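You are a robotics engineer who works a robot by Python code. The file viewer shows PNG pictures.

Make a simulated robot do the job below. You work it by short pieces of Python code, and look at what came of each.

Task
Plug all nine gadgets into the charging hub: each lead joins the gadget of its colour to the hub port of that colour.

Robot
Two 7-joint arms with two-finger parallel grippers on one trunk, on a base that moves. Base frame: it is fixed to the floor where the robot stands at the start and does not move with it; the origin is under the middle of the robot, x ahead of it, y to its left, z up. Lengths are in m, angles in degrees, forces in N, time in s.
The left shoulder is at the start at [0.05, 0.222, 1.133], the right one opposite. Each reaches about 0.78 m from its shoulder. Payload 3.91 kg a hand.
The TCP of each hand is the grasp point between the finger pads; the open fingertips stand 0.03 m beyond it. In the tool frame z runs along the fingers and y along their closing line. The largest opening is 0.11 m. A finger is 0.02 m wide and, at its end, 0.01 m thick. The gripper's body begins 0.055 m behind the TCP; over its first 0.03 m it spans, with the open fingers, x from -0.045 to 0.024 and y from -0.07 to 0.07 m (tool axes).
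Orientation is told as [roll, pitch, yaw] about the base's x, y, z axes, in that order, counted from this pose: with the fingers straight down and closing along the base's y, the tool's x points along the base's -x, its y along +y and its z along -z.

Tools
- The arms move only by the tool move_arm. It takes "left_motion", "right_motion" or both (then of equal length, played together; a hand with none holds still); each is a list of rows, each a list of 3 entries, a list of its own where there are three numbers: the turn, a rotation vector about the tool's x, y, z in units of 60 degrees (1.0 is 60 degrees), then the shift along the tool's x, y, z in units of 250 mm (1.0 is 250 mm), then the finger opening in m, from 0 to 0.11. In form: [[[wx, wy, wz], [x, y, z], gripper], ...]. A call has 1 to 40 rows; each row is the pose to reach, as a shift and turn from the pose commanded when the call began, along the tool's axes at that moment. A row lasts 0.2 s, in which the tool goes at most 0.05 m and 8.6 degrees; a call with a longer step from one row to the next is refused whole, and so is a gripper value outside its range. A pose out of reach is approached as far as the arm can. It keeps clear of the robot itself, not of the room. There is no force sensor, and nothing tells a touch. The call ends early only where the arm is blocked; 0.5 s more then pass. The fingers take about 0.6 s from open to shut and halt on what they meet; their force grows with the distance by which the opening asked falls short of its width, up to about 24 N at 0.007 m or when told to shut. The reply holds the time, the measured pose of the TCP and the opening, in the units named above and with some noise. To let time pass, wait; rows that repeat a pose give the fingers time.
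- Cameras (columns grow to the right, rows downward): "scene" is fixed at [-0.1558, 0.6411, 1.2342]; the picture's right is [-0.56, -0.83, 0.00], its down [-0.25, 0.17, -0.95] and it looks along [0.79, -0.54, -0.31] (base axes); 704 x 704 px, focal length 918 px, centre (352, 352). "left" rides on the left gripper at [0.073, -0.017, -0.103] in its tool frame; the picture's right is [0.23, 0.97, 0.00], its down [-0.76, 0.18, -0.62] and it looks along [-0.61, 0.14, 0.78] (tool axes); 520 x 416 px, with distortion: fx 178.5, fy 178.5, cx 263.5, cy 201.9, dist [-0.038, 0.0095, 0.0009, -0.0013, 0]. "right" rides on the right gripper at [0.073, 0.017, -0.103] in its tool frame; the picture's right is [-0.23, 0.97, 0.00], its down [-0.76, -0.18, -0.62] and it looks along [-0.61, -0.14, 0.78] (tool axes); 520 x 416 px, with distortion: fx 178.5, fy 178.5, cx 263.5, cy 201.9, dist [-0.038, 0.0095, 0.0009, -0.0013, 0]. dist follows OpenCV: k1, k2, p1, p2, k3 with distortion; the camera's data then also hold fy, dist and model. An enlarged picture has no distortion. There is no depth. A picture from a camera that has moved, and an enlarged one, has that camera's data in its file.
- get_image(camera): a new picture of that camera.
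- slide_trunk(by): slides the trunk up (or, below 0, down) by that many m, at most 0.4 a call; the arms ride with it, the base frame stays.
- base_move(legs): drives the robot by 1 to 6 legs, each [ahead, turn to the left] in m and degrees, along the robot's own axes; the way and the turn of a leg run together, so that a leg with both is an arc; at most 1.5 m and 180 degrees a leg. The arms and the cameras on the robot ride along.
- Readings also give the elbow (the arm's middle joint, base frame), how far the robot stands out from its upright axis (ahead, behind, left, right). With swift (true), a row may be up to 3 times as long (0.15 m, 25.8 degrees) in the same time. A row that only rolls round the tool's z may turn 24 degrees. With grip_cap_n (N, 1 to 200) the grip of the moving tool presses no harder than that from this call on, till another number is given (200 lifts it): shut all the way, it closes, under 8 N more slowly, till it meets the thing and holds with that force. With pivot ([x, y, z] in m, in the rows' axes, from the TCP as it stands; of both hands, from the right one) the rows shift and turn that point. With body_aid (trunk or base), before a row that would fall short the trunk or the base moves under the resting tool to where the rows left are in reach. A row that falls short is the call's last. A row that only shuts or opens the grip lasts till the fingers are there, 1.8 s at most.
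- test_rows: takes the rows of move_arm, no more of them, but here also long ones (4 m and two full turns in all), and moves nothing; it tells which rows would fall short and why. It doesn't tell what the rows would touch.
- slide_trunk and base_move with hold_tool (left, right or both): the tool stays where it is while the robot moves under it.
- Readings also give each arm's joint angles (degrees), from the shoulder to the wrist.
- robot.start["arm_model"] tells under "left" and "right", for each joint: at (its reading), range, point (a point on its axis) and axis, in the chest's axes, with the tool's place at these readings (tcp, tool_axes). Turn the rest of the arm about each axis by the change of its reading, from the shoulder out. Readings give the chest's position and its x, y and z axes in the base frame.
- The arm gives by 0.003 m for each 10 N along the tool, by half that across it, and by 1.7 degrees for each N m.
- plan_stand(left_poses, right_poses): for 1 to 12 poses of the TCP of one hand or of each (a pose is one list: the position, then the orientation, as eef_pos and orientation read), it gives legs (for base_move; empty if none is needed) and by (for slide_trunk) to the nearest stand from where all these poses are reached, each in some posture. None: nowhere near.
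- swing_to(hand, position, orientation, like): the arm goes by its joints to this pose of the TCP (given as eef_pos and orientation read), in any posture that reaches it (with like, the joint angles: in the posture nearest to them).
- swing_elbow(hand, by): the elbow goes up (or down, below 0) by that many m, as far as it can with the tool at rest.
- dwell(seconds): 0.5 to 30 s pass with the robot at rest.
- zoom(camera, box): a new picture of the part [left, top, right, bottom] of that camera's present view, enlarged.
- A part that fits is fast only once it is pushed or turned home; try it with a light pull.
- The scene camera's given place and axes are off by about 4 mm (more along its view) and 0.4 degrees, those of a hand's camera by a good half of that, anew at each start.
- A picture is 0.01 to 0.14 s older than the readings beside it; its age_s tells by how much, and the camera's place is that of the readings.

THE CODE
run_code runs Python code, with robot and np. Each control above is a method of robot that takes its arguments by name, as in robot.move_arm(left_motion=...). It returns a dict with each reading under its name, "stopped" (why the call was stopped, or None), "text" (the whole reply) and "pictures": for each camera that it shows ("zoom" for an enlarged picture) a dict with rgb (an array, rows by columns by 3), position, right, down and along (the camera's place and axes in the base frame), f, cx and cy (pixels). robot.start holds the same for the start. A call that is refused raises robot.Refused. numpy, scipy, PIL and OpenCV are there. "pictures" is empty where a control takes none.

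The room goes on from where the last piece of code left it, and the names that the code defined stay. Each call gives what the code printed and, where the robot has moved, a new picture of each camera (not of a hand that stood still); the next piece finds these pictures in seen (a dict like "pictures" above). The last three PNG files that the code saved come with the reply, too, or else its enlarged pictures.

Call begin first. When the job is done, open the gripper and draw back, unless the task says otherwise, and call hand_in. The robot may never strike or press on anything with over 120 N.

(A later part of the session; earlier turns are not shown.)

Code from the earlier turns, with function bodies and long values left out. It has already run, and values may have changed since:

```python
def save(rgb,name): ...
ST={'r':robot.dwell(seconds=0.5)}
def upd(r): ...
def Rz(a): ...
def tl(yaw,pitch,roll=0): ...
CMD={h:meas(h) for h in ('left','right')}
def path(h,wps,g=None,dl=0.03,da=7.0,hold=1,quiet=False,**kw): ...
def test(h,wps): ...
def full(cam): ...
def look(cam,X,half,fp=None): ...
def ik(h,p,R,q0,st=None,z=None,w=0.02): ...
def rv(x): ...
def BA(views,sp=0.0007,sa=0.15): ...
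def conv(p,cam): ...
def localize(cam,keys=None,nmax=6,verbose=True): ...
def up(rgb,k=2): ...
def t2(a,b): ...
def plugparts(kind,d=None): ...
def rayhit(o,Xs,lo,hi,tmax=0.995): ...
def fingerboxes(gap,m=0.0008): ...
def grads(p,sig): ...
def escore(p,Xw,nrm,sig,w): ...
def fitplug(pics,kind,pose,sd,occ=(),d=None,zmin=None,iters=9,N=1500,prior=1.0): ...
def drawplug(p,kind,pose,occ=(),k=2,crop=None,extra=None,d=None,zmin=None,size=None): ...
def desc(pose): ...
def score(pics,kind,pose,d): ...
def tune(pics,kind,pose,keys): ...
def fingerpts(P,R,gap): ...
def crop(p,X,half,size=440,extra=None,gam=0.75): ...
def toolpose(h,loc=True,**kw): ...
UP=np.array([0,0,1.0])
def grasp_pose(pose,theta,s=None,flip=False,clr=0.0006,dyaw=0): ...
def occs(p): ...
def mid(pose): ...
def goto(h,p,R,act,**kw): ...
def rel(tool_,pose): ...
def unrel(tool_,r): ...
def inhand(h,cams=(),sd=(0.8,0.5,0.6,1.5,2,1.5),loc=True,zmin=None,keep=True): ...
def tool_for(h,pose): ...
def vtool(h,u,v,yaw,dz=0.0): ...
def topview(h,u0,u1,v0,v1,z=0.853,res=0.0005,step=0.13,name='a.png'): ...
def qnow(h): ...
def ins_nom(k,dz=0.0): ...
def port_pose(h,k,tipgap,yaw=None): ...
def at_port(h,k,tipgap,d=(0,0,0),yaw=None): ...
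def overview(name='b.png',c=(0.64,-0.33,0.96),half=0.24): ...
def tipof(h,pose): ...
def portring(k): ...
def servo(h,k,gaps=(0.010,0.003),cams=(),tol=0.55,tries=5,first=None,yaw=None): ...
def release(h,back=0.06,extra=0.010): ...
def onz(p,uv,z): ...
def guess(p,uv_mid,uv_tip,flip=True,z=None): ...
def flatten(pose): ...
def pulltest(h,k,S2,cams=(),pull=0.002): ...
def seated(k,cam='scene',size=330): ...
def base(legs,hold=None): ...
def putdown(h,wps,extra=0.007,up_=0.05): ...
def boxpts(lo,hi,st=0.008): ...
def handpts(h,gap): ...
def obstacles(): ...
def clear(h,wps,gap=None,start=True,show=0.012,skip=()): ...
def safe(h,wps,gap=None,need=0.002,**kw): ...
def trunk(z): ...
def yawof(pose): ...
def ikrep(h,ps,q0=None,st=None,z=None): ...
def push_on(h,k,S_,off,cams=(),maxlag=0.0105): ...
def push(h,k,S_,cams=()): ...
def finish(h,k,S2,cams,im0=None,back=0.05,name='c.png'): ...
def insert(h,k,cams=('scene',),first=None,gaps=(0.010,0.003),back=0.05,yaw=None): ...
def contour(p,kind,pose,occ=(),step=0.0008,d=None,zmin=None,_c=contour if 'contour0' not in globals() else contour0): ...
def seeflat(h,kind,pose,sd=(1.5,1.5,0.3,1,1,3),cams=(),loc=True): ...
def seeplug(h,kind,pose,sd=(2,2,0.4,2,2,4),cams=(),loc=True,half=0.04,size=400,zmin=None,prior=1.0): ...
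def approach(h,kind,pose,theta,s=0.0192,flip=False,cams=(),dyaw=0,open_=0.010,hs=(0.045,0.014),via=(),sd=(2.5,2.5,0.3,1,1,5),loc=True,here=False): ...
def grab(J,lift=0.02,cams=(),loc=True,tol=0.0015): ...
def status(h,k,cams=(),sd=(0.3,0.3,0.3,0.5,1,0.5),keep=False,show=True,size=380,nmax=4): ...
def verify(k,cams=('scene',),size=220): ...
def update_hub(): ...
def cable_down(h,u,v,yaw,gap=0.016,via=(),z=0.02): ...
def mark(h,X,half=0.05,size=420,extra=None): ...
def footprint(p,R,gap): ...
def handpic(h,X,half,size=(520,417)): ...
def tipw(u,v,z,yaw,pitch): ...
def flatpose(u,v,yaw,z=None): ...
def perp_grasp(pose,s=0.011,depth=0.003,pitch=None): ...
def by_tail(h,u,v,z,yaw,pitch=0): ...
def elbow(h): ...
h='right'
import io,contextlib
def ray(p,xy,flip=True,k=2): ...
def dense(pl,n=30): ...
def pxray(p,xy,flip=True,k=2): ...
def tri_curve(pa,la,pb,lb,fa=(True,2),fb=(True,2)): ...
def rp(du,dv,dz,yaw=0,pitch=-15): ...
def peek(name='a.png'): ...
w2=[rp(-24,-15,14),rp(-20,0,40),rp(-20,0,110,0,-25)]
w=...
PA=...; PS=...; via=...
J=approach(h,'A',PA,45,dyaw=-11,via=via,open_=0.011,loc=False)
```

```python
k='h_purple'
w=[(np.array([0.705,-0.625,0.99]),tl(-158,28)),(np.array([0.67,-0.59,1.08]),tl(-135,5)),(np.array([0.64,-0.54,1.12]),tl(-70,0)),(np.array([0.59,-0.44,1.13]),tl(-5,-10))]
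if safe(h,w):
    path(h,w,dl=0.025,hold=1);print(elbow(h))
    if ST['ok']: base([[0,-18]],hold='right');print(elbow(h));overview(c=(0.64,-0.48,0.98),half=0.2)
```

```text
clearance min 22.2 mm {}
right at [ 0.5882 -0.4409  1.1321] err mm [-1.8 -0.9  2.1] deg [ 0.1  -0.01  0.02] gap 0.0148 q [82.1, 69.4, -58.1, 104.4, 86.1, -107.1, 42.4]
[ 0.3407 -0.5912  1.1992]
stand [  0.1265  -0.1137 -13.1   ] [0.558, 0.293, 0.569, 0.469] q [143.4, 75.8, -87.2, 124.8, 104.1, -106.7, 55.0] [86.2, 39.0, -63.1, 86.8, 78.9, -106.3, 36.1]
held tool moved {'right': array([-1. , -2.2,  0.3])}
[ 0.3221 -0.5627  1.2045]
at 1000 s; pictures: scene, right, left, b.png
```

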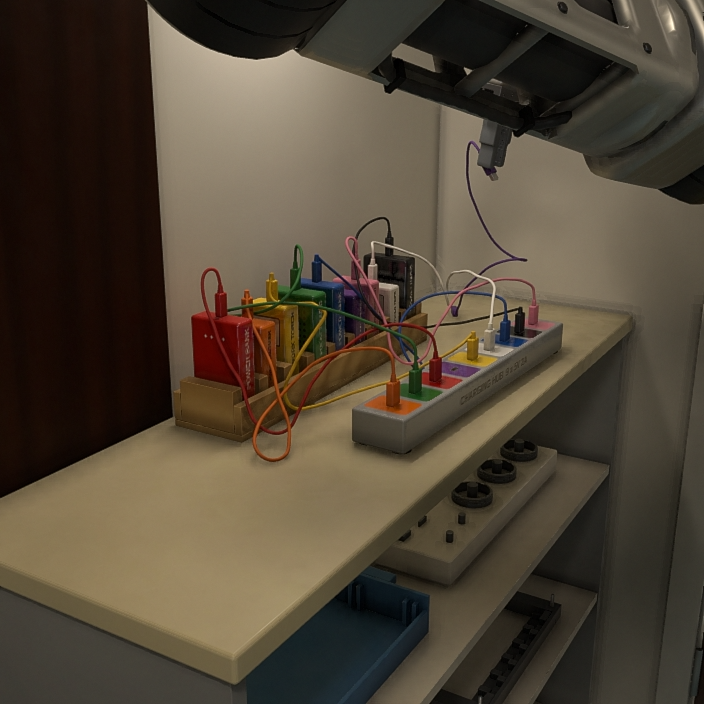

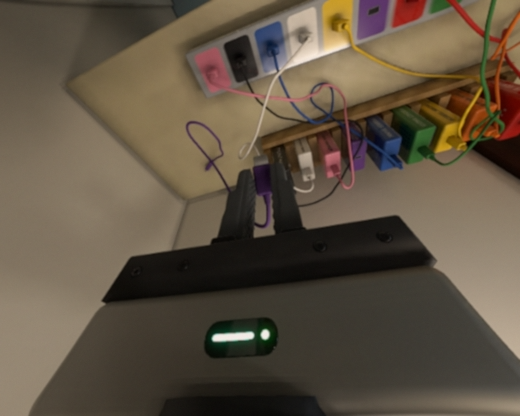

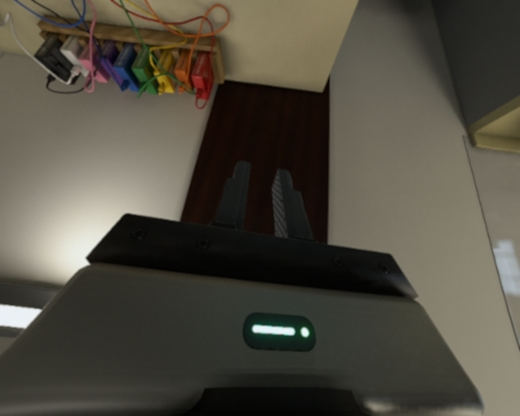

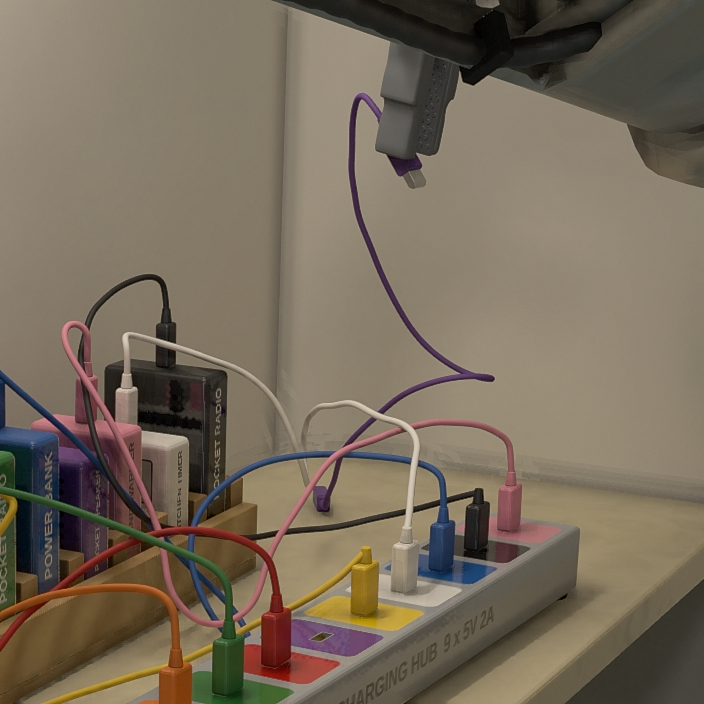

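```python
pl=full('left');pr=full('right')
for p_,pts in ((pl,[(10,315),(45,320),(2,370),(5,280),(515,380),(480,300)]),(pr,[(5,410),(60,330),(500,330),(515,400)])):
    for uv in pts:
        o,d=ray(p_,uv);print(p_['cam'],uv,d.round(2),(o+d*(0.805-o[0])/d[0]).round(2) if d[0]>0.05 else None)
save(np.hstack([pl['rgb'][::-1,::-1],pr['rgb'][::-1,::-1]]),'a.png')
print(ST['r'].get('stands out'), ST['r'].get('chest_position'))
```

```text
left (10, 315) [ 0.65 -0.71  0.27] [ 0.81 -0.34  1.51]
left (45, 320) [ 0.7  -0.65  0.29] [ 0.8  -0.27  1.51]
left (2, 370) [ 0.65 -0.66  0.39] [ 0.8  -0.3   1.59]
left (5, 280) [ 0.63 -0.76  0.17] [ 0.8  -0.38  1.45]
left (515, 380) [0.58 0.78 0.24] [0.8  0.67 1.51]
left (480, 300) [0.62 0.79 0.05] [0.8  0.64 1.37]
right (5, 410) [ 0.47 -0.88  0.07] [ 0.8  -1.    1.27]
right (60, 330) [ 0.47 -0.88 -0.09] [ 0.8  -0.99  1.16]
right (500, 330) [ 0.87  0.5  -0.03] [ 0.8  -0.24  1.21]
right (515, 400) [0.9  0.43 0.12] [ 0.8  -0.27  1.26]
[0.558, 0.293, 0.569, 0.469] None
at 1000 s; pictures: a.png
```

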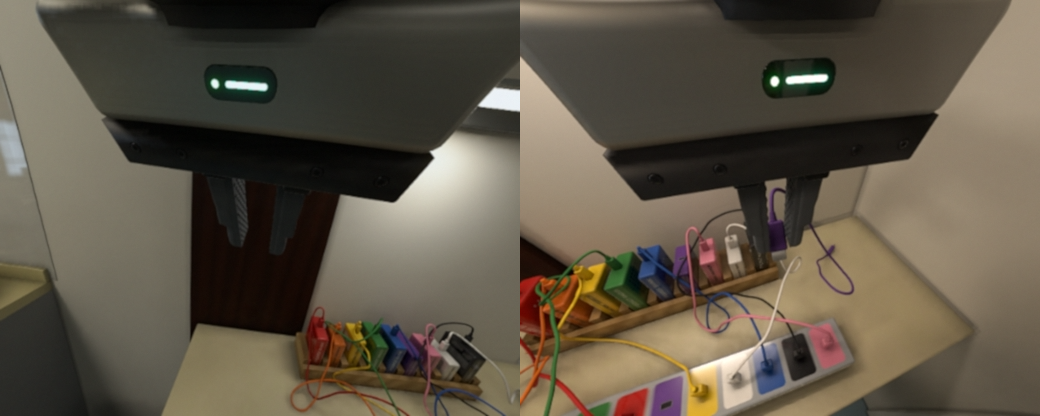

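```python
w=[(np.array([0.50,0.12,1.26]),tl(-15,-55)),(np.array([0.50,0.12,1.22]),tl(-25,-80))]
print(test('left',w))
if safe('left',w):
    path('left',w,dl=0.03,hold=2);print(elbow('left'))
    pl=full('left');save(up(pl['rgb'][::-1,::-1].copy(),2),'a.png');print(pl['C'])
```

```text
left hand would fall short: row 1, 2 (row 1: joint 4 at its end (1 is at the shoulder); short by 0.004 m and 1.0 degrees; the last pose is in reach with the trunk moved by -0.15 m; with body_aid the robot looks for a place from which the rows are in reach)
left hand would fall short: row 1, 2 (row 1: joint 4 at its end (1 is at the shoulder); short by 0.004 m and 1.0 degrees; the last pose is in reach with the trunk moved by -0.15 m; with body_aid the robot looks for a place from which the rows are in reach)
clearance min 263.5 mm {}
at 1000 s; pictures: scene
```

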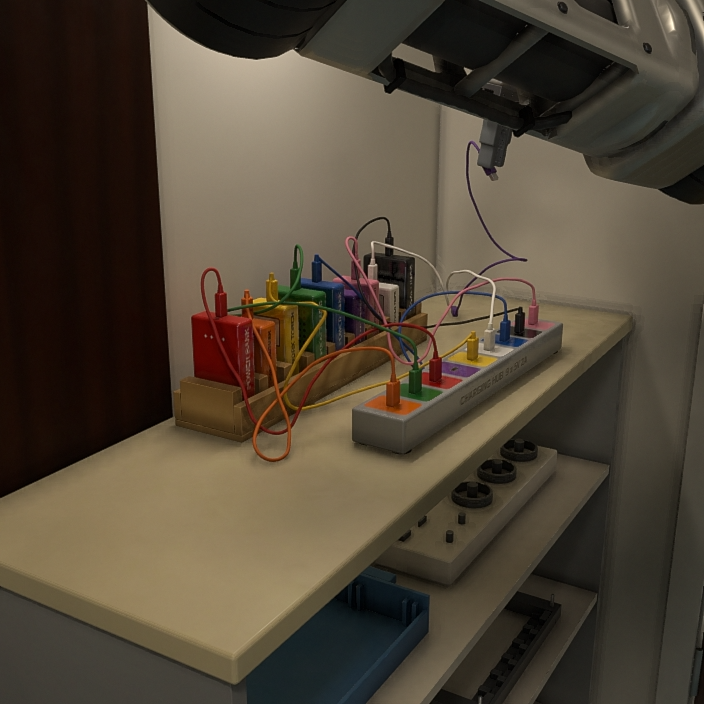

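```python
w=[(np.array([0.59,0.10,1.22]),tl(-15,-48)),(np.array([0.66,0.06,1.17]),tl(-25,-68))]
if safe('left',w):
    path('left',w,dl=0.03,hold=2);print(elbow('left'))
    pl=full('left');save(up(pl['rgb'][::-1,::-1].copy(),2),'a.png');print(pl['C'])
```

```text
clearance min 107.4 mm {}
left at [0.6607 0.061  1.1696] err mm [ 0.7  1.  -0.4] deg [-0.06  0.14  0.32] gap 0.022 q [111.2, 85.8, -104.8, 131.0, 45.1, -41.7, 55.9]
[0.3319 0.3667 1.2215]
[0.5419 0.098  1.1383]
at 1003 s; pictures: scene, left, a.png
```

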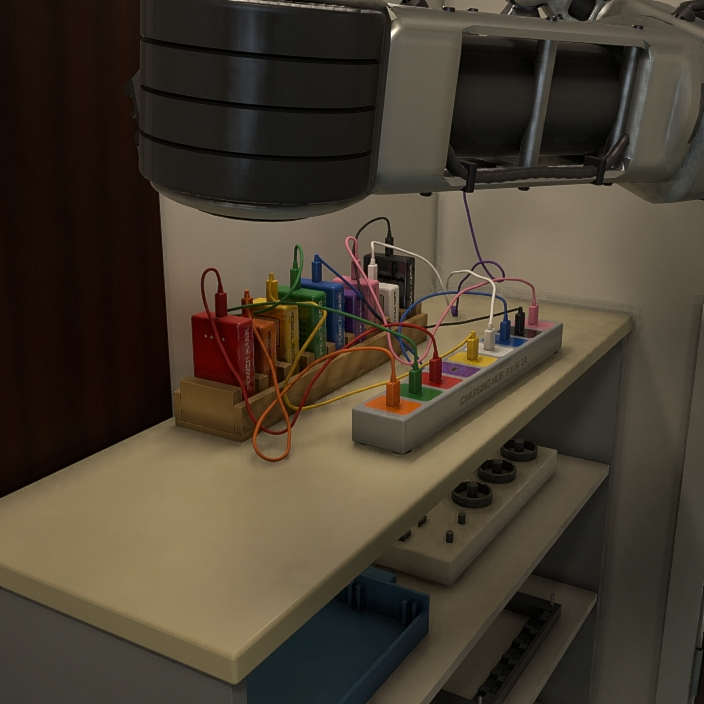

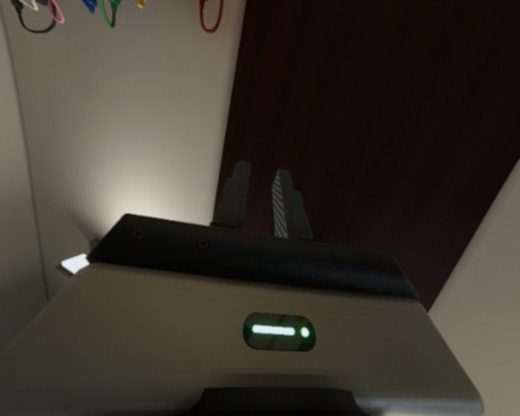

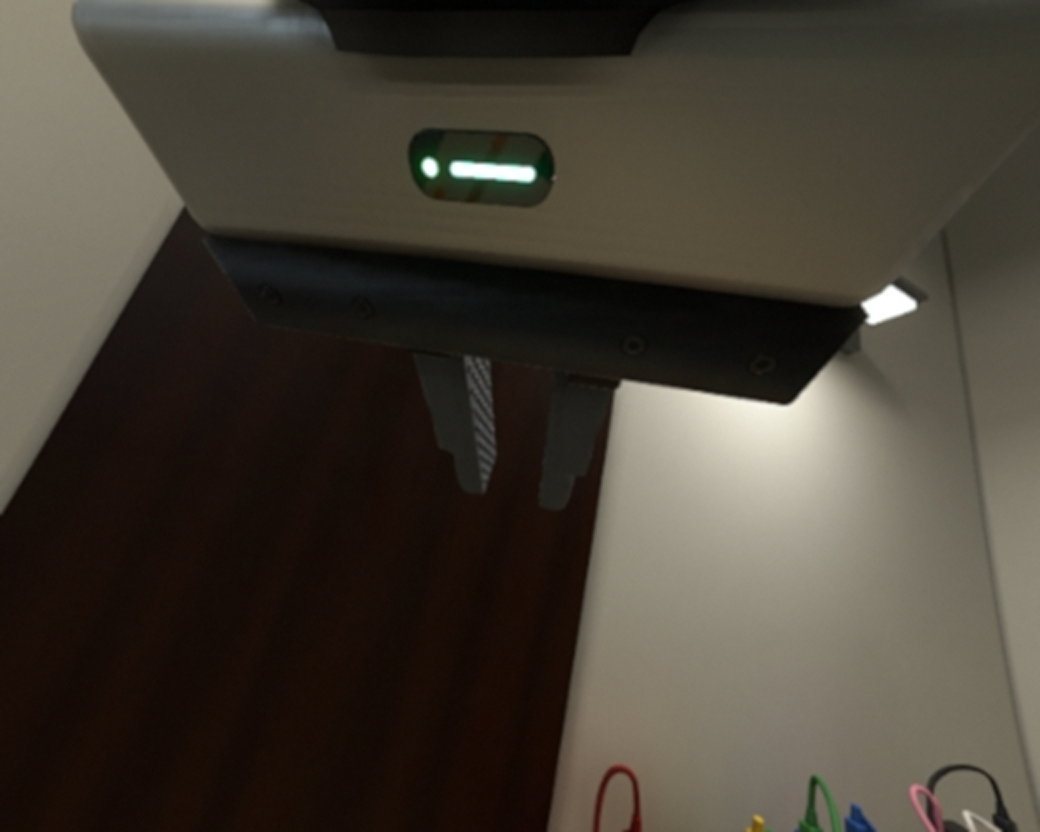

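```python
w=[(np.array([0.59,0.10,1.22]),tl(-15,-48)),(np.array([0.50,0.14,1.30]),tl(-10,-30))]
if safe('left',w): path('left',w,dl=0.035)
w=[(np.array([0.58,-0.47,1.22]),tl(0,-25)),(np.array([0.54,-0.47,1.32]),tl(0,-40)),(np.array([0.52,-0.46,1.40]),tl(0,-45))]
if safe(h,w):
    path(h,w,dl=0.02,hold=3);print(elbow(h))
    robot.dwell(seconds=1.0)
```

```text
clearance min 113.3 mm {}
left at [0.499  0.1412 1.2973] err mm [-1.   1.2 -2.7] deg [-0.07  0.11 -0.05] gap 0.022 q [141.9, 79.4, -83.8, 122.8, 108.4, -111.9, 49.5]
clearance min 164.0 mm {}
right at [ 0.5192 -0.4609  1.3984] err mm [-0.8 -0.9 -1.6] deg [ 0.   0.2 -0.1] gap 0.0148 q [114.4, 48.4, -54.7, 93.6, 85.0, -104.7, 31.8]
[ 0.2597 -0.5932  1.3073]
at 1010 s; pictures: scene, right, left
```

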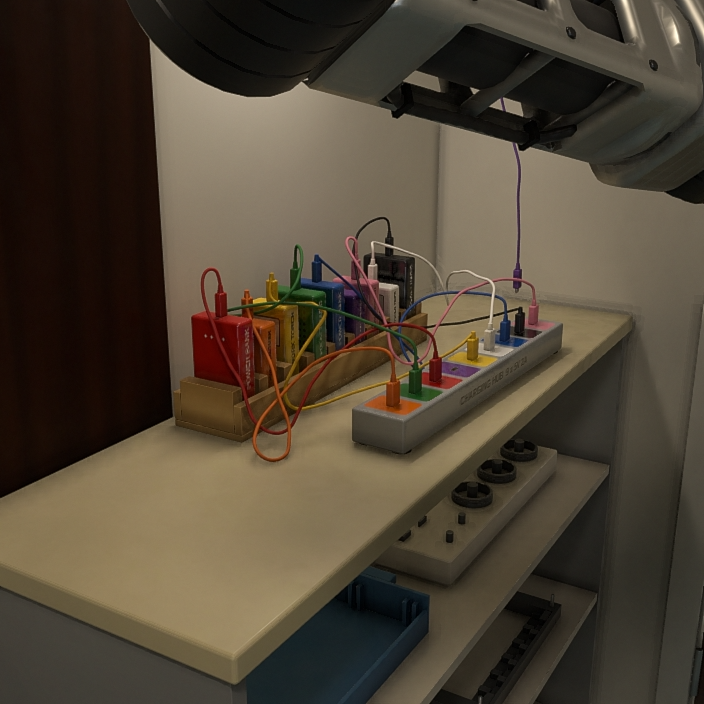

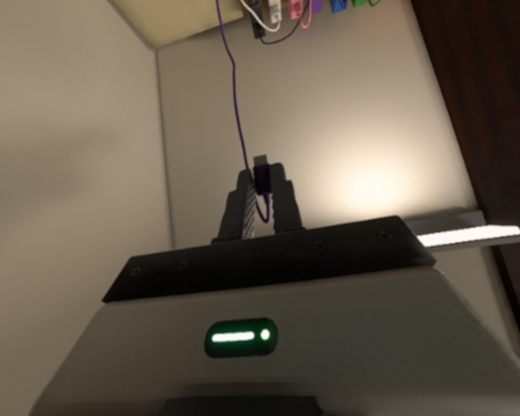

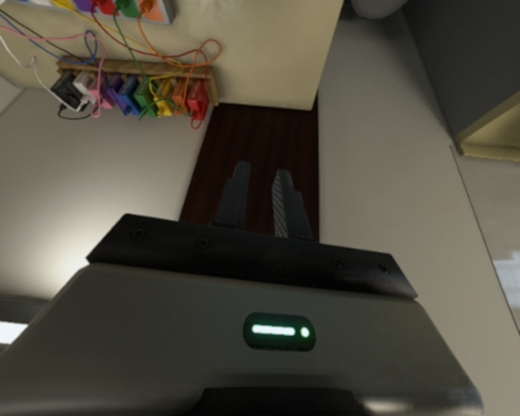

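```python
w=[(np.array([0.52,-0.46,1.50]),tl(0,-50))]
if safe(h,w):
    path(h,w,dl=0.012,hold=3);print(elbow(h))
    if ST['ok']: base([[0,20]],hold='right');print(elbow(h))
```

```text
clearance min 242.0 mm {}
right at [ 0.5213 -0.4594  1.5001] err mm [1.3 0.6 0.1] deg [-0.06 -0.1   0.22] gap 0.0148 q [128.5, 38.2, -57.4, 72.6, 82.4, -106.5, 23.0]
[ 0.2669 -0.5501  1.37  ]
stand [ 0.131  -0.1147  7.    ] [0.379, 0.293, 0.574, 0.531] q [141.4, 79.0, -83.1, 122.5, 108.3, -112.1, 49.8] [148.5, 59.0, -74.0, 83.2, 86.7, -115.8, 27.5]
held tool moved {'right': array([ 0.4,  0.6, -0.1])}
[ 0.3196 -0.5598  1.3561]
at 1016 s; pictures: scene, right, left
```

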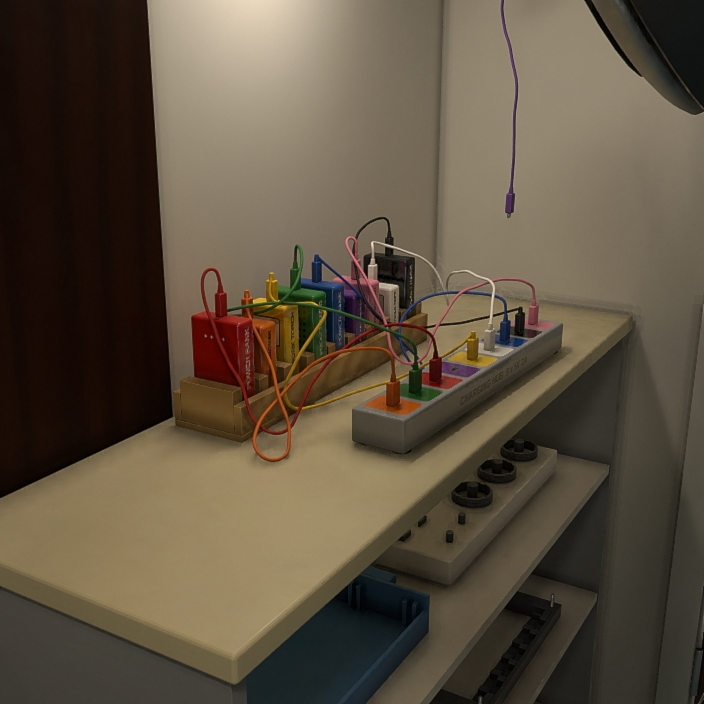

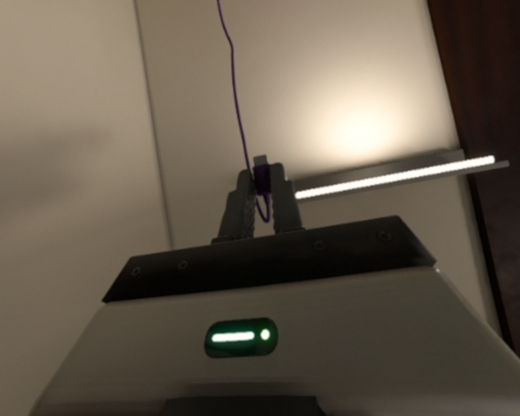

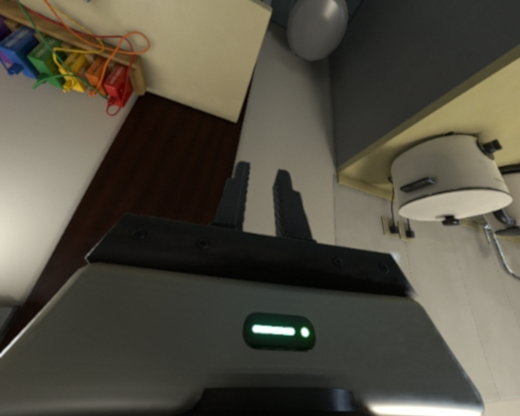

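```python
w=[(np.array([0.52,-0.30,1.50]),tl(0,-50)),(np.array([0.53,-0.14,1.50]),tl(5,-50))]
if safe(h,w):
    path(h,w,dl=0.014,hold=2);print(elbow(h))
    if ST['ok']:
        base([[0,24]]);print(elbow(h),CMD[h][0],CMD['left'][0])
        w=[(np.array([0.53,0.10,1.42]),tl(25,-48)),(np.array([0.53,0.12,1.33]),tl(20,-45))]
        if safe(h,w): path(h,w,dl=0.012,hold=3);print(elbow(h));upd(robot.dwell(seconds=1.5))
```

```text
clearance min 244.8 mm {}
right at [ 0.5296 -0.1396  1.4988] err mm [-0.4  0.4 -1.2] deg [-0.01  0.1  -0.1 ] gap 0.0148 q [147.6, 18.6, -80.1, 76.9, 93.6, -105.1, 60.6]
[ 0.3628 -0.3852  1.4561]
stand [ 0.1237 -0.1121 30.4   ] [0.426, 0.293, 0.574, 0.366] q [141.3, 79.1, -83.0, 122.5, 108.3, -112.2, 49.8] [147.5, 18.8, -80.0, 77.2, 93.7, -105.1, 60.6]
[ 0.4499 -0.2707  1.4537] [0.5062 0.0218 1.4981] [0.2205 0.3271 1.2971]
clearance min 244.3 mm {}
right at [0.5314 0.1198 1.3292] err mm [ 1.4 -0.2 -0.8] deg [-0.07 -0.02  0.43] gap 0.0148 q [132.1, 10.1, -90.2, 86.8, 85.9, -96.3, 83.9]
[ 0.4914 -0.1967  1.4075]
at 1030 s; pictures: scene, right, left
```

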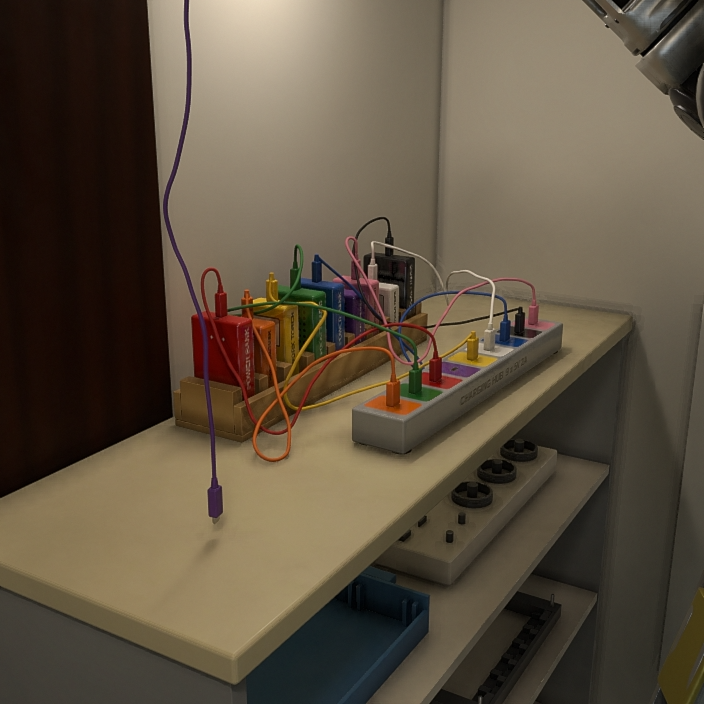

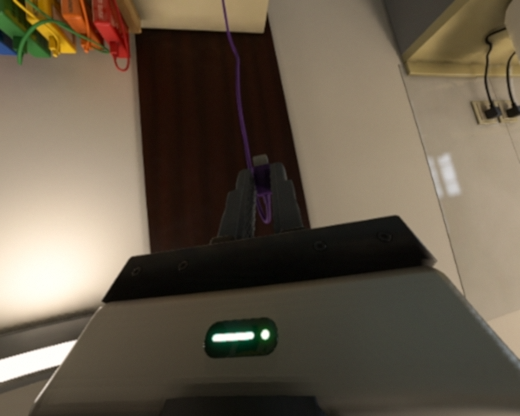

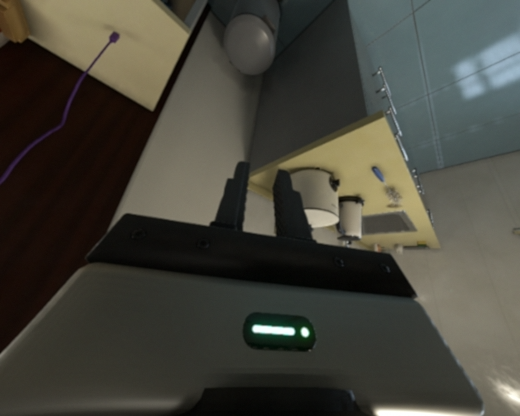

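```python
w=[(np.array([0.495,0.06,1.33]),tl(15,-45))]
w2=[(np.array([0.50,0.055,1.305]),tl(15,-45)),(np.array([0.54,0.02,1.26]),tl(10,-42)),(np.array([0.58,-0.04,1.19]),tl(5,-38)),(np.array([0.58,-0.13,1.12]),tl(0,-30))]
if safe(h,w+w2):
    path(h,w,dl=0.008,hold=5);path(h,w2,dl=0.012,hold=2);print(elbow(h))
    save(look('scene',[0.56,0.02,0.92],0.16)['rgb'],'b.png')
```

```text
clearance min 155.5 mm {}
right at [0.4952 0.0606 1.3296] err mm [ 0.2  0.6 -0.4] deg [0.07 0.02 0.17] gap 0.0147 q [139.6, 16.0, -91.2, 100.1, 94.3, -100.1, 94.9]
right at [ 0.578  -0.1295  1.1191] err mm [-2.   0.5 -0.9] deg [-0.09 -0.    0.25] gap 0.0147 q [123.9, 57.8, -109.2, 135.1, 80.3, -92.4, 104.3]
[ 0.5348 -0.4126  1.3011]
at 1039 s; pictures: scene, right, b.png
```

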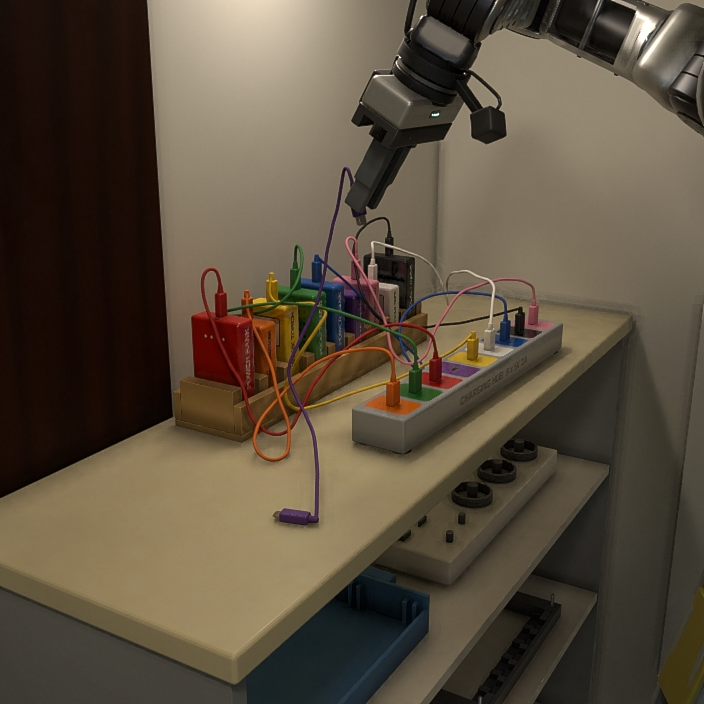

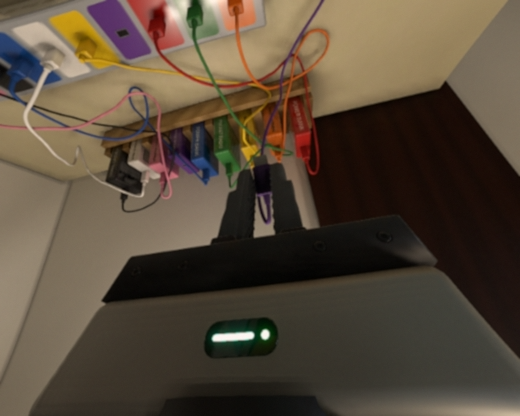

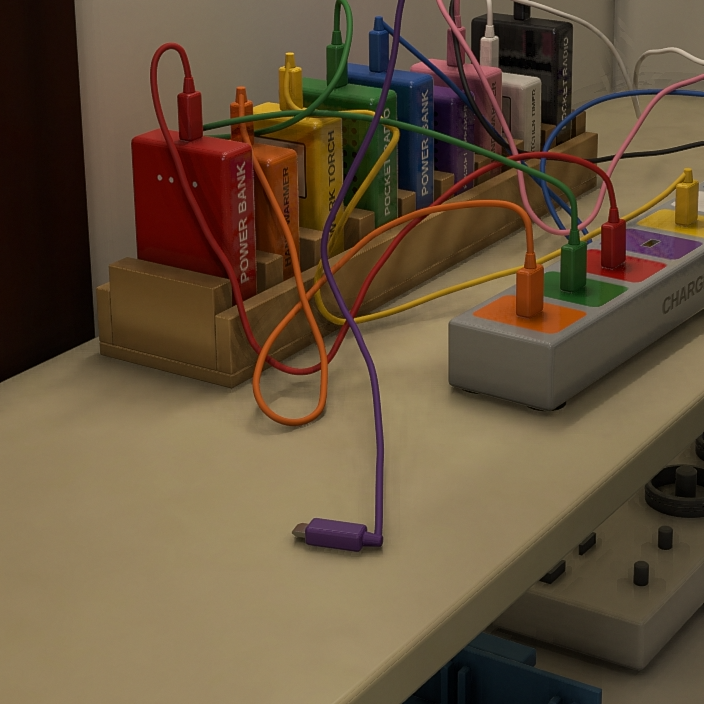

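```python
base([[0,-22]],hold='right')
w=[(np.array([0.56,-0.22,1.09]),tl(0,-32))]
if safe(h,w): path(h,w,dl=0.015)
base([[0,-20]],hold='right');print(elbow(h))
update_hub()
w=[at_port(h,k,0.09),at_port(h,k,0.03)]
if safe(h,w+[at_port(h,k,-0.012)],need=-0.001):
    path(h,w,dl=0.014,hold=2);print(elbow(h))
    f0=inhand(h,('scene',),sd=(1.0,0.4,1.0,1.5,2.5,1.5));overview(c=(0.58,-0.13,0.92),half=0.2)
```

```text
stand [ 0.1293 -0.1109  8.8   ] [0.47, 0.293, 0.574, 0.41] q [140.5, 79.3, -82.3, 122.8, 108.2, -112.2, 49.6] [117.4, 28.6, -104.9, 115.8, 81.0, -80.5, 95.8]
held tool moved {'right': array([2.1, 1.9, 0.2])}
clearance min 136.4 mm {}
right at [ 0.5592 -0.2193  1.0883] err mm [-0.8  0.7 -1.7] deg [-0.25  0.1  -0.06] gap 0.0147 q [117.5, 47.6, -110.9, 132.6, 71.3, -79.4, 95.6]
stand [  0.1265  -0.1169 -11.6   ] [0.47, 0.293, 0.575, 0.379] q [139.7, 79.4, -81.6, 122.8, 108.2, -112.2, 49.3] [112.2, 22.6, -105.0, 114.7, 73.7, -71.4, 85.9]
held tool moved {'right': array([-1.5, -1.7,  0.2])}
[ 0.3737 -0.4873  1.3147]
hub moved {'h_purple': array([ 0.09, -0.1 ,  0.  ])}
clearance min 0.6 mm {('finger', 'hub'): (0.6, 0.96)}
right at [ 0.5249 -0.2667  0.9619] err mm [-0.4 -0.7  1.1] deg [ 0.09 -0.11  0.14] gap 0.0147 q [95.5, 28.5, -121.9, 127.6, 27.9, -72.6, 109.6]
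[ 0.3733 -0.5211  1.2283]
plug A mid [ 0.549  -0.2664  0.942 ] yaw 170.8 pitch 88.5 roll -7.5 [0.49, 0.66]
in hand: front [ 6.11  0.3  39.67] change [-0.07 -0.17  0.52] axis [0.721 0.005 0.693] turn [-0.2  1.6  0.2]
at 1052 s; pictures: scene, right, left, a.png, b.png
```

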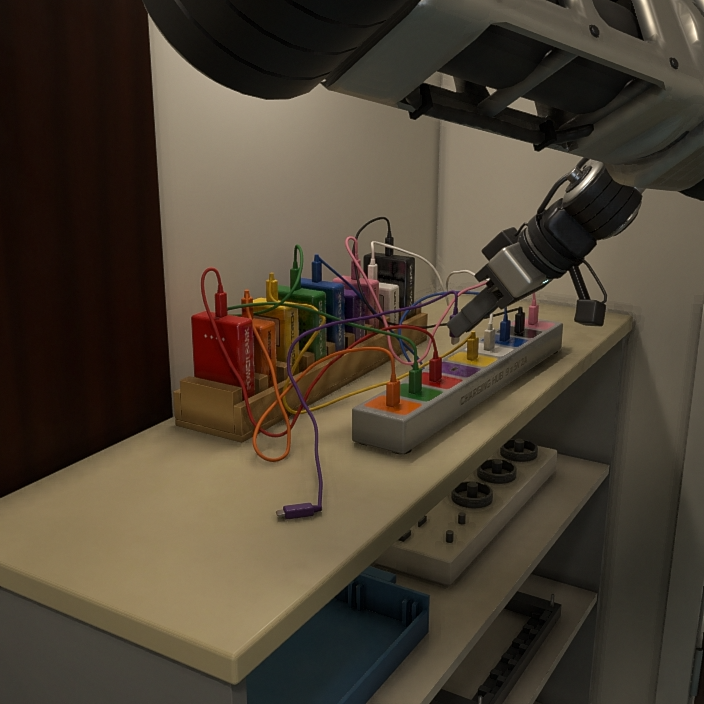

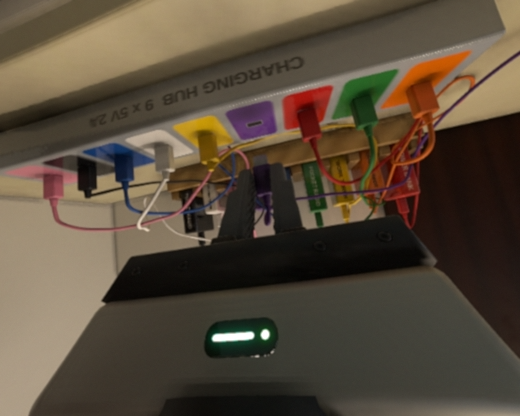

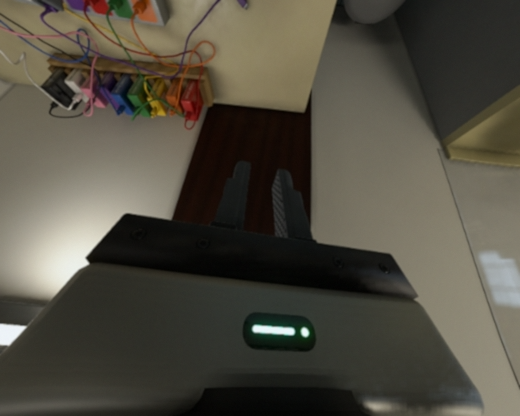

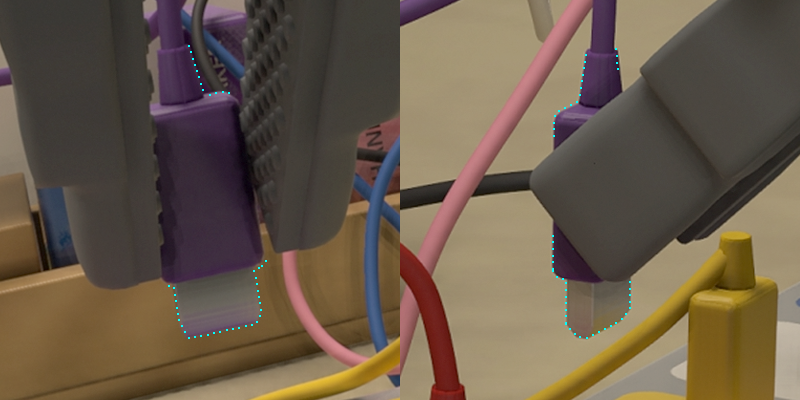

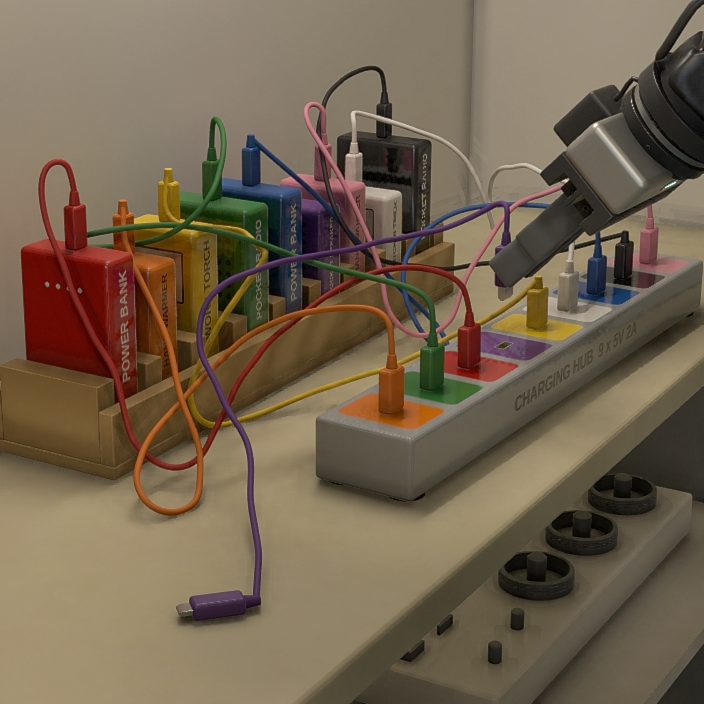

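```python
ok=insert(h,k,first=f0,back=0.035);print(ok)
if ok: save(verify(k,('scene',),size=330),'a.png')
```

```text
tip-port [ 0.81 -0.07  9.26] front z 18.26 rot [-0.1 -0.1  0.3] fit moved [ 0.3  0.  -0. ] [0.49, 0.65] 1
tip-port [ 1.2  -1.35  2.52] front z 11.52 rot [-0.1 -0.1  0.2] fit moved [0.1 0.1 0.1] [0.62] 0
tip-port [0.32 0.1  3.62] front z 12.62 rot [0.1 0.  0.3] fit moved [-0.7 -0.3 -0.6] [0.59] 0
tip-port [ 0.07  0.16 -2.61] front z 6.39 rot [-0.1  0.3  0. ] fit moved [ 0.2  0.2 -0.1] [0.66] 0
  lag 1.7 front 6.39
tip-port [ 0.    0.08 -4.55] front z 4.45 rot [-0.3  0.2 -0.3] fit moved [0.1 0.1 0.9] [0.68] 0
  lag 4.2 front 4.45
tip-port [-0.05  0.13 -8.93] front z 0.07 rot [-0.2 -0.1 -0.2] fit moved [ 0.1  0.1 -0.5] [0.69] 0
  lag 4.2 front 0.07
tip-port [-0.04  0.13 -9.43] front z -0.43 rot [-0.1 -0.2 -0.3] fit moved [ 0.1  0.1 -0.1] [0.69] 0
  lag 6.9 front -0.43
tip-port [-0.02  0.12 -9.36] front z -0.36 rot [-0.2  0.8 -0.1] fit moved [ 0.1  0.1 -0.8] [0.69] 0
pull: plug rose 0.07, lag -1.9
True
h_purple front [ 0.07  0.08 -0.39] [0.71]
at 1065 s; pictures: scene, right, c.png, a.png
```

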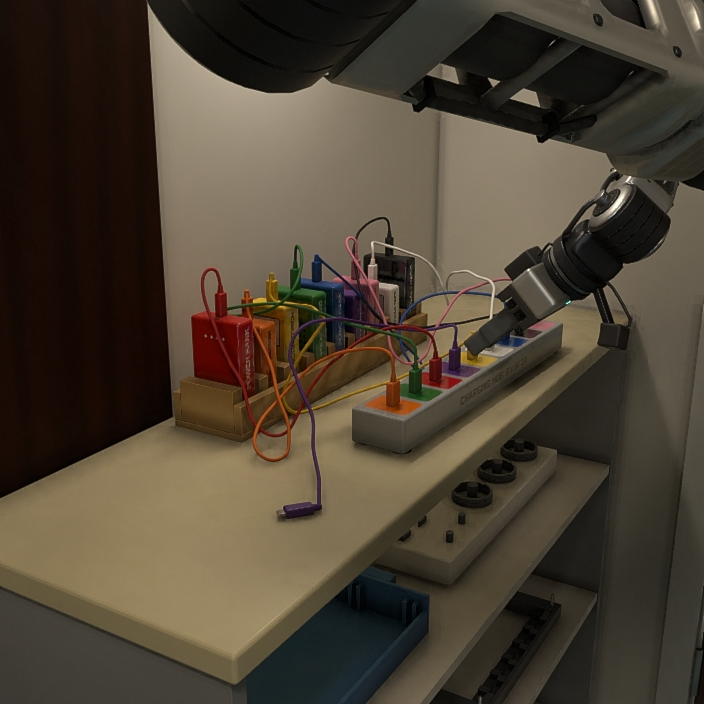

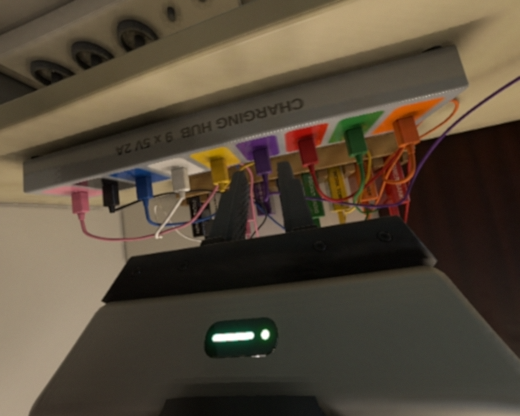

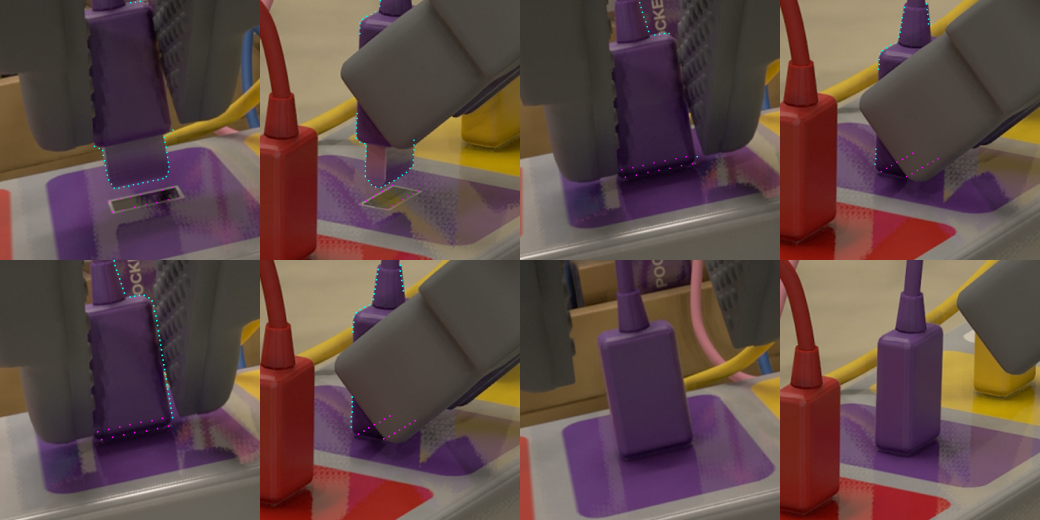

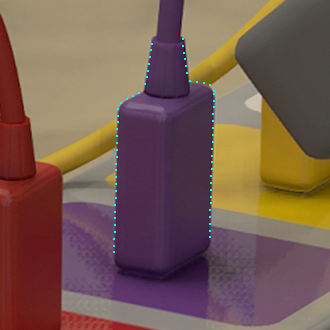

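```python
w=[(CMD[h][0]+np.array([0,0,0.05]),tl(0,-38)),(np.array([0.51,-0.24,1.10]),tl(0,-20))]
if safe(h,w):
    path(h,w,g=0.022,dl=0.03);base([[0,16]],hold='right')
    w=[(np.array([0.52,-0.10,1.10]),tl(-25,-5)),(np.array([0.53,0.02,1.04]),tl(-70,5))]
    if safe(h,w):
        path(h,w,dl=0.03,hold=2);print(elbow(h),CMD['left'][0])
        PS,act=seeplug(h,'C',flatpose(0.535,0.052,40),(6,6,0.8,4,4,10),('scene',),loc=False,half=0.05);save(ST['im'],'a.png')
```

```text
clearance min 23.2 mm {}
right at [ 0.5119 -0.2392  1.1027] err mm [1.9 0.8 2.7] deg [0.09 0.   0.13] gap 0.0217 q [114.6, 27.6, -102.0, 117.8, 89.3, -75.3, 78.9]
stand [ 0.125  -0.1181  4.5   ] [0.397, 0.293, 0.576, 0.494] q [138.7, 80.0, -81.0, 123.8, 107.9, -111.7, 49.6] [118.6, 47.6, -105.4, 131.7, 88.1, -81.1, 87.8]
held tool moved {'right': array([ 0.2, -0.4,  0.2])}
clearance min 133.5 mm {}
right at [0.5268 0.0192 1.0402] err mm [-3.2 -0.8  0.2] deg [-0.07  0.19  0.02] gap 0.0217 q [103.5, -3.0, -104.3, 78.8, 108.9, -74.0, 152.3]
[ 0.4789 -0.2759  1.2842] [0.4051 0.2404 1.2974]
plug C mid [0.5409 0.0578 0.8535] yaw 51.2 pitch -0.1 roll -2.1 [0.43, 0.54]
at 1073 s; pictures: scene, right, left, a.png
```

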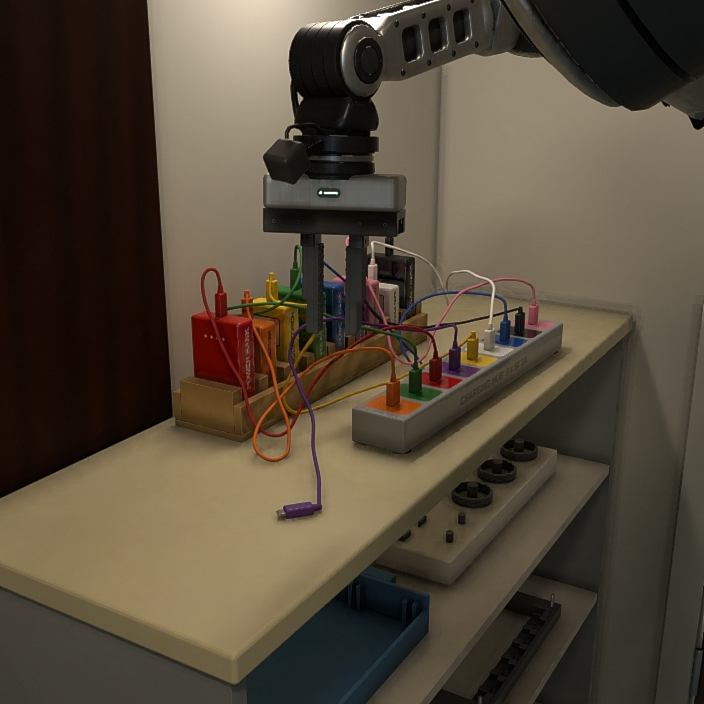

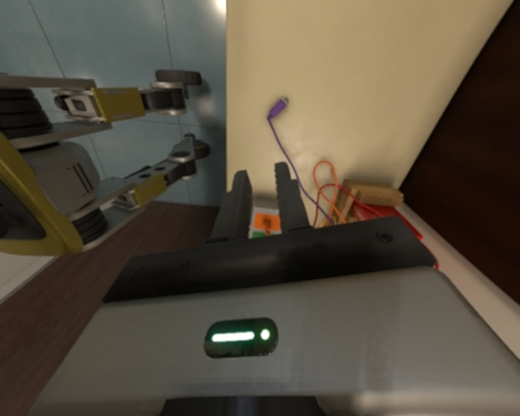

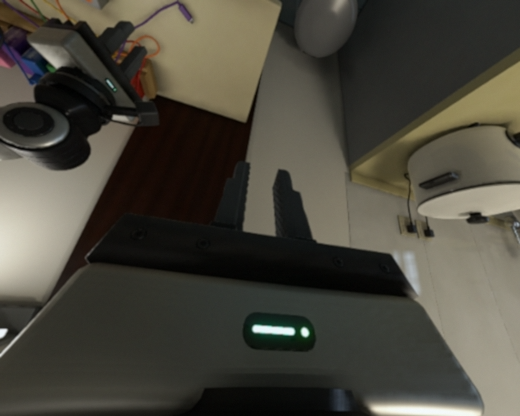

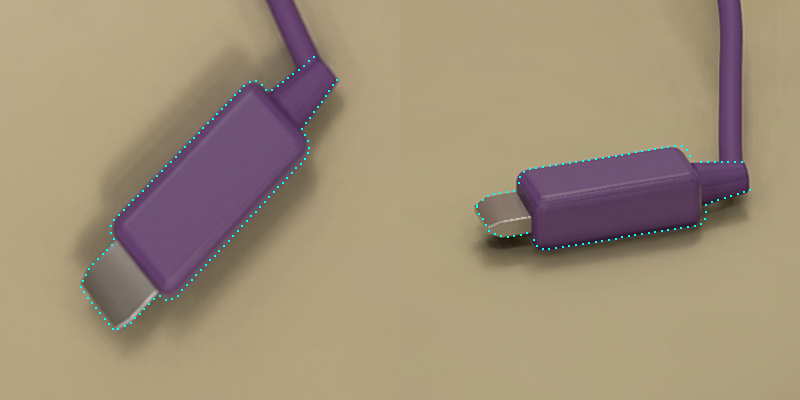

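```python
PS=flatten(PS)
for dy in (0,10):
    pg,Rg=grasp_pose(PS,45,0.0192,dyaw=dy)
    for q0 in (qnow(h),[14,39,-32,125,49,-65,170],[60,20,-80,100,140,-40,120],[100,10,-120,100,-20,50,-100]):
        print(dy,ik(h,pg,Rg,q0))
    via=[(np.array([0.525,0.03,1.0]),tl(-95,28))]
    print(safe(h,via+[(pg+UP*0.045,Rg),(pg,Rg)],0.023))
```

```text
0 (array([  96.,   -8., -145.,   94.,  162.,   29.,  148.]), 38.9, array([ 0.481, -0.263,  1.231]))
0 (array([  7., -14., -38.,  96.,   1., -65., 170.]), 0.0, array([ 0.238, -0.249,  0.935]))
0 (array([  7., -14., -38.,  96.,   1., -65., 170.]), 0.0, array([ 0.238, -0.249,  0.935]))
0 (array([  89.,   -3., -130.,   95.,   20.,  -40.,  -78.]), 0.0, array([ 0.485, -0.281,  1.198]))
right hand would fall short: row 2, 3 (row 2: the arm would meet the robot's body; short by 0.025 m and 13.0 degrees; another posture of the arm reaches the last pose; with body_aid the robot looks for a place from which the rows are in reach)
clearance min 36.7 mm {}
False
10 (array([  98.,   -8., -145.,   93.,  162.,   23.,  144.]), 20.2, array([ 0.48, -0.26,  1.24]))
10 (array([ 17.,  -4., -45.,  94.,  17., -65., 170.]), 0.0, array([ 0.29 , -0.294,  0.938]))
10 (array([ 17.,  -4., -45.,  94.,  17., -65., 170.]), 0.0, array([ 0.29 , -0.294,  0.938]))
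10 (array([  91.,   -2., -133.,   94.,   16.,  -29.,  -80.]), 0.0, array([ 0.487, -0.288,  1.209]))
clearance min 36.7 mm {}
True
at 1073 s; pictures: scene
```

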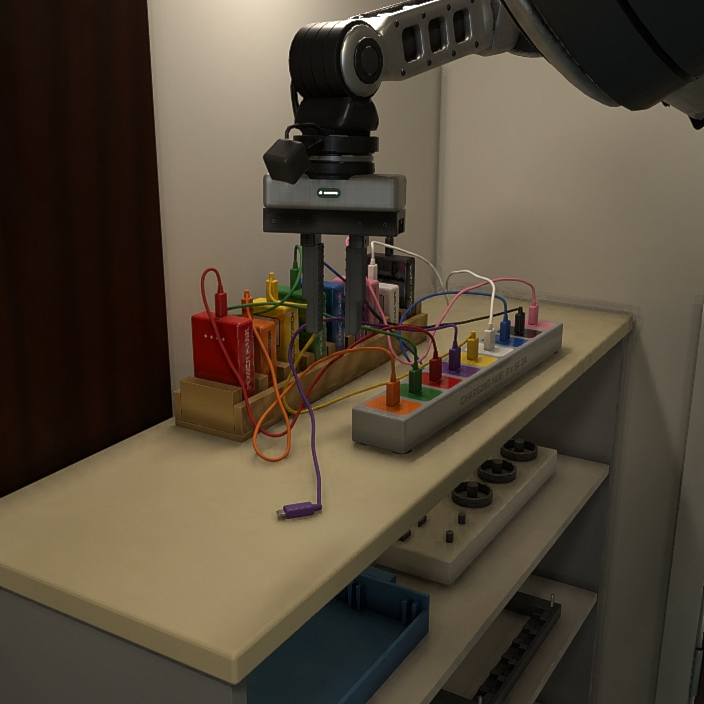

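```python
tail=PS[0]-PS[1][:,0]*0.034
for yw in (75,90,105,120,135):
    m=tail+Rz(yw)@np.array([0.021,0,0]);pg,Rg=grasp_pose(flatpose(m[0],m[1],yw),45,0.0192)
    with contextlib.redirect_stdout(io.StringIO()): c=clear(h,[(pg,Rg),(pg+UP*0.04,Rg)],0.023,start=False)
    print(yw,round(c*1000),ik(h,pg,Rg,qnow(h)))
p,R=grasp_pose(PS,0,0.011,flip=True);print('flip',ik(h,p,R,[100,0,-104,79,100,-70,30]))
```

```text
75 37 (array([  99.,   -9., -145.,   91.,  156.,   15.,  141.]), 0.0, array([ 0.478, -0.255,  1.248]))
90 37 (array([  73.,   11., -107.,   84.,   87.,  -24.,  163.]), 0.0, array([ 0.475, -0.354,  1.123]))
105 37 (array([ 68.,  10., -99.,  75., 108., -38., 127.]), 0.0, array([ 0.468, -0.345,  1.103]))
120 37 (array([ 66.,   5., -93.,  63., 116., -54., 105.]), 0.0, array([ 0.464, -0.319,  1.095]))
135 24 (array([ 66.,  -4., -92.,  47., 120., -70.,  87.]), 0.0, array([ 0.459, -0.276,  1.098]))
flip (array([  82.,  -20., -113.,   50.,   97.,  -70.,   24.]), 0.0, array([ 0.452, -0.197,  1.169]))
at 1073 s; pictures: none, as the robot has not moved
```

```python
base([[0,14]],hold='right')
p,R=grasp_pose(PS,0,0.011,flip=True);via=[(np.array([0.535,0.04,1.03]),tl(-10,0)),(np.array([0.54,0.055,0.99]),tl(45,0))]
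if safe(h,via+[(p+UP*0.045,R),(p,R)],0.022):
    J=approach(h,'C',PS,0,s=0.011,flip=True,via=via,loc=False,cams=('scene',));print(ST['sc'],elbow(h))
```

```text
stand [ 0.1288 -0.1127 18.4   ] [0.479, 0.293, 0.576, 0.345] q [137.9, 80.2, -80.3, 124.0, 107.8, -111.8, 49.8] [106.8, 15.4, -108.0, 94.9, 106.9, -71.1, 163.3]
held tool moved {'right': array([ 2. , -0.2, -0.4])}
clearance min 85.6 mm {}
right at [0.5399 0.0598 0.927 ] err mm [-2.3  0.4  1.6] deg [ 0.06  0.08 -0.22] gap 0.0217 q [89.4, 3.4, -108.6, 77.0, 93.8, -71.8, 40.4]
plug C mid [0.5393 0.0588 0.8545] yaw 50.8 pitch 0.4 roll -0.7 [0.42, 0.42]
  retry mid [0.5392 0.0588 0.8545] yaw 50.8 pitch 0.4 roll -0.9 0.43
plug C mid [0.5401 0.0592 0.8542] yaw 50.0 pitch 0.5 roll -0.1 [0.36, 0.52]
  retry mid [0.5401 0.0593 0.8542] yaw 50.0 pitch 0.5 roll 0.1 0.445
to go mm [ -0.7   0.8 -13. ]
0.445 [ 0.5236 -0.211   1.1877]
at 1082 s; pictures: scene, right, left, a.png
```

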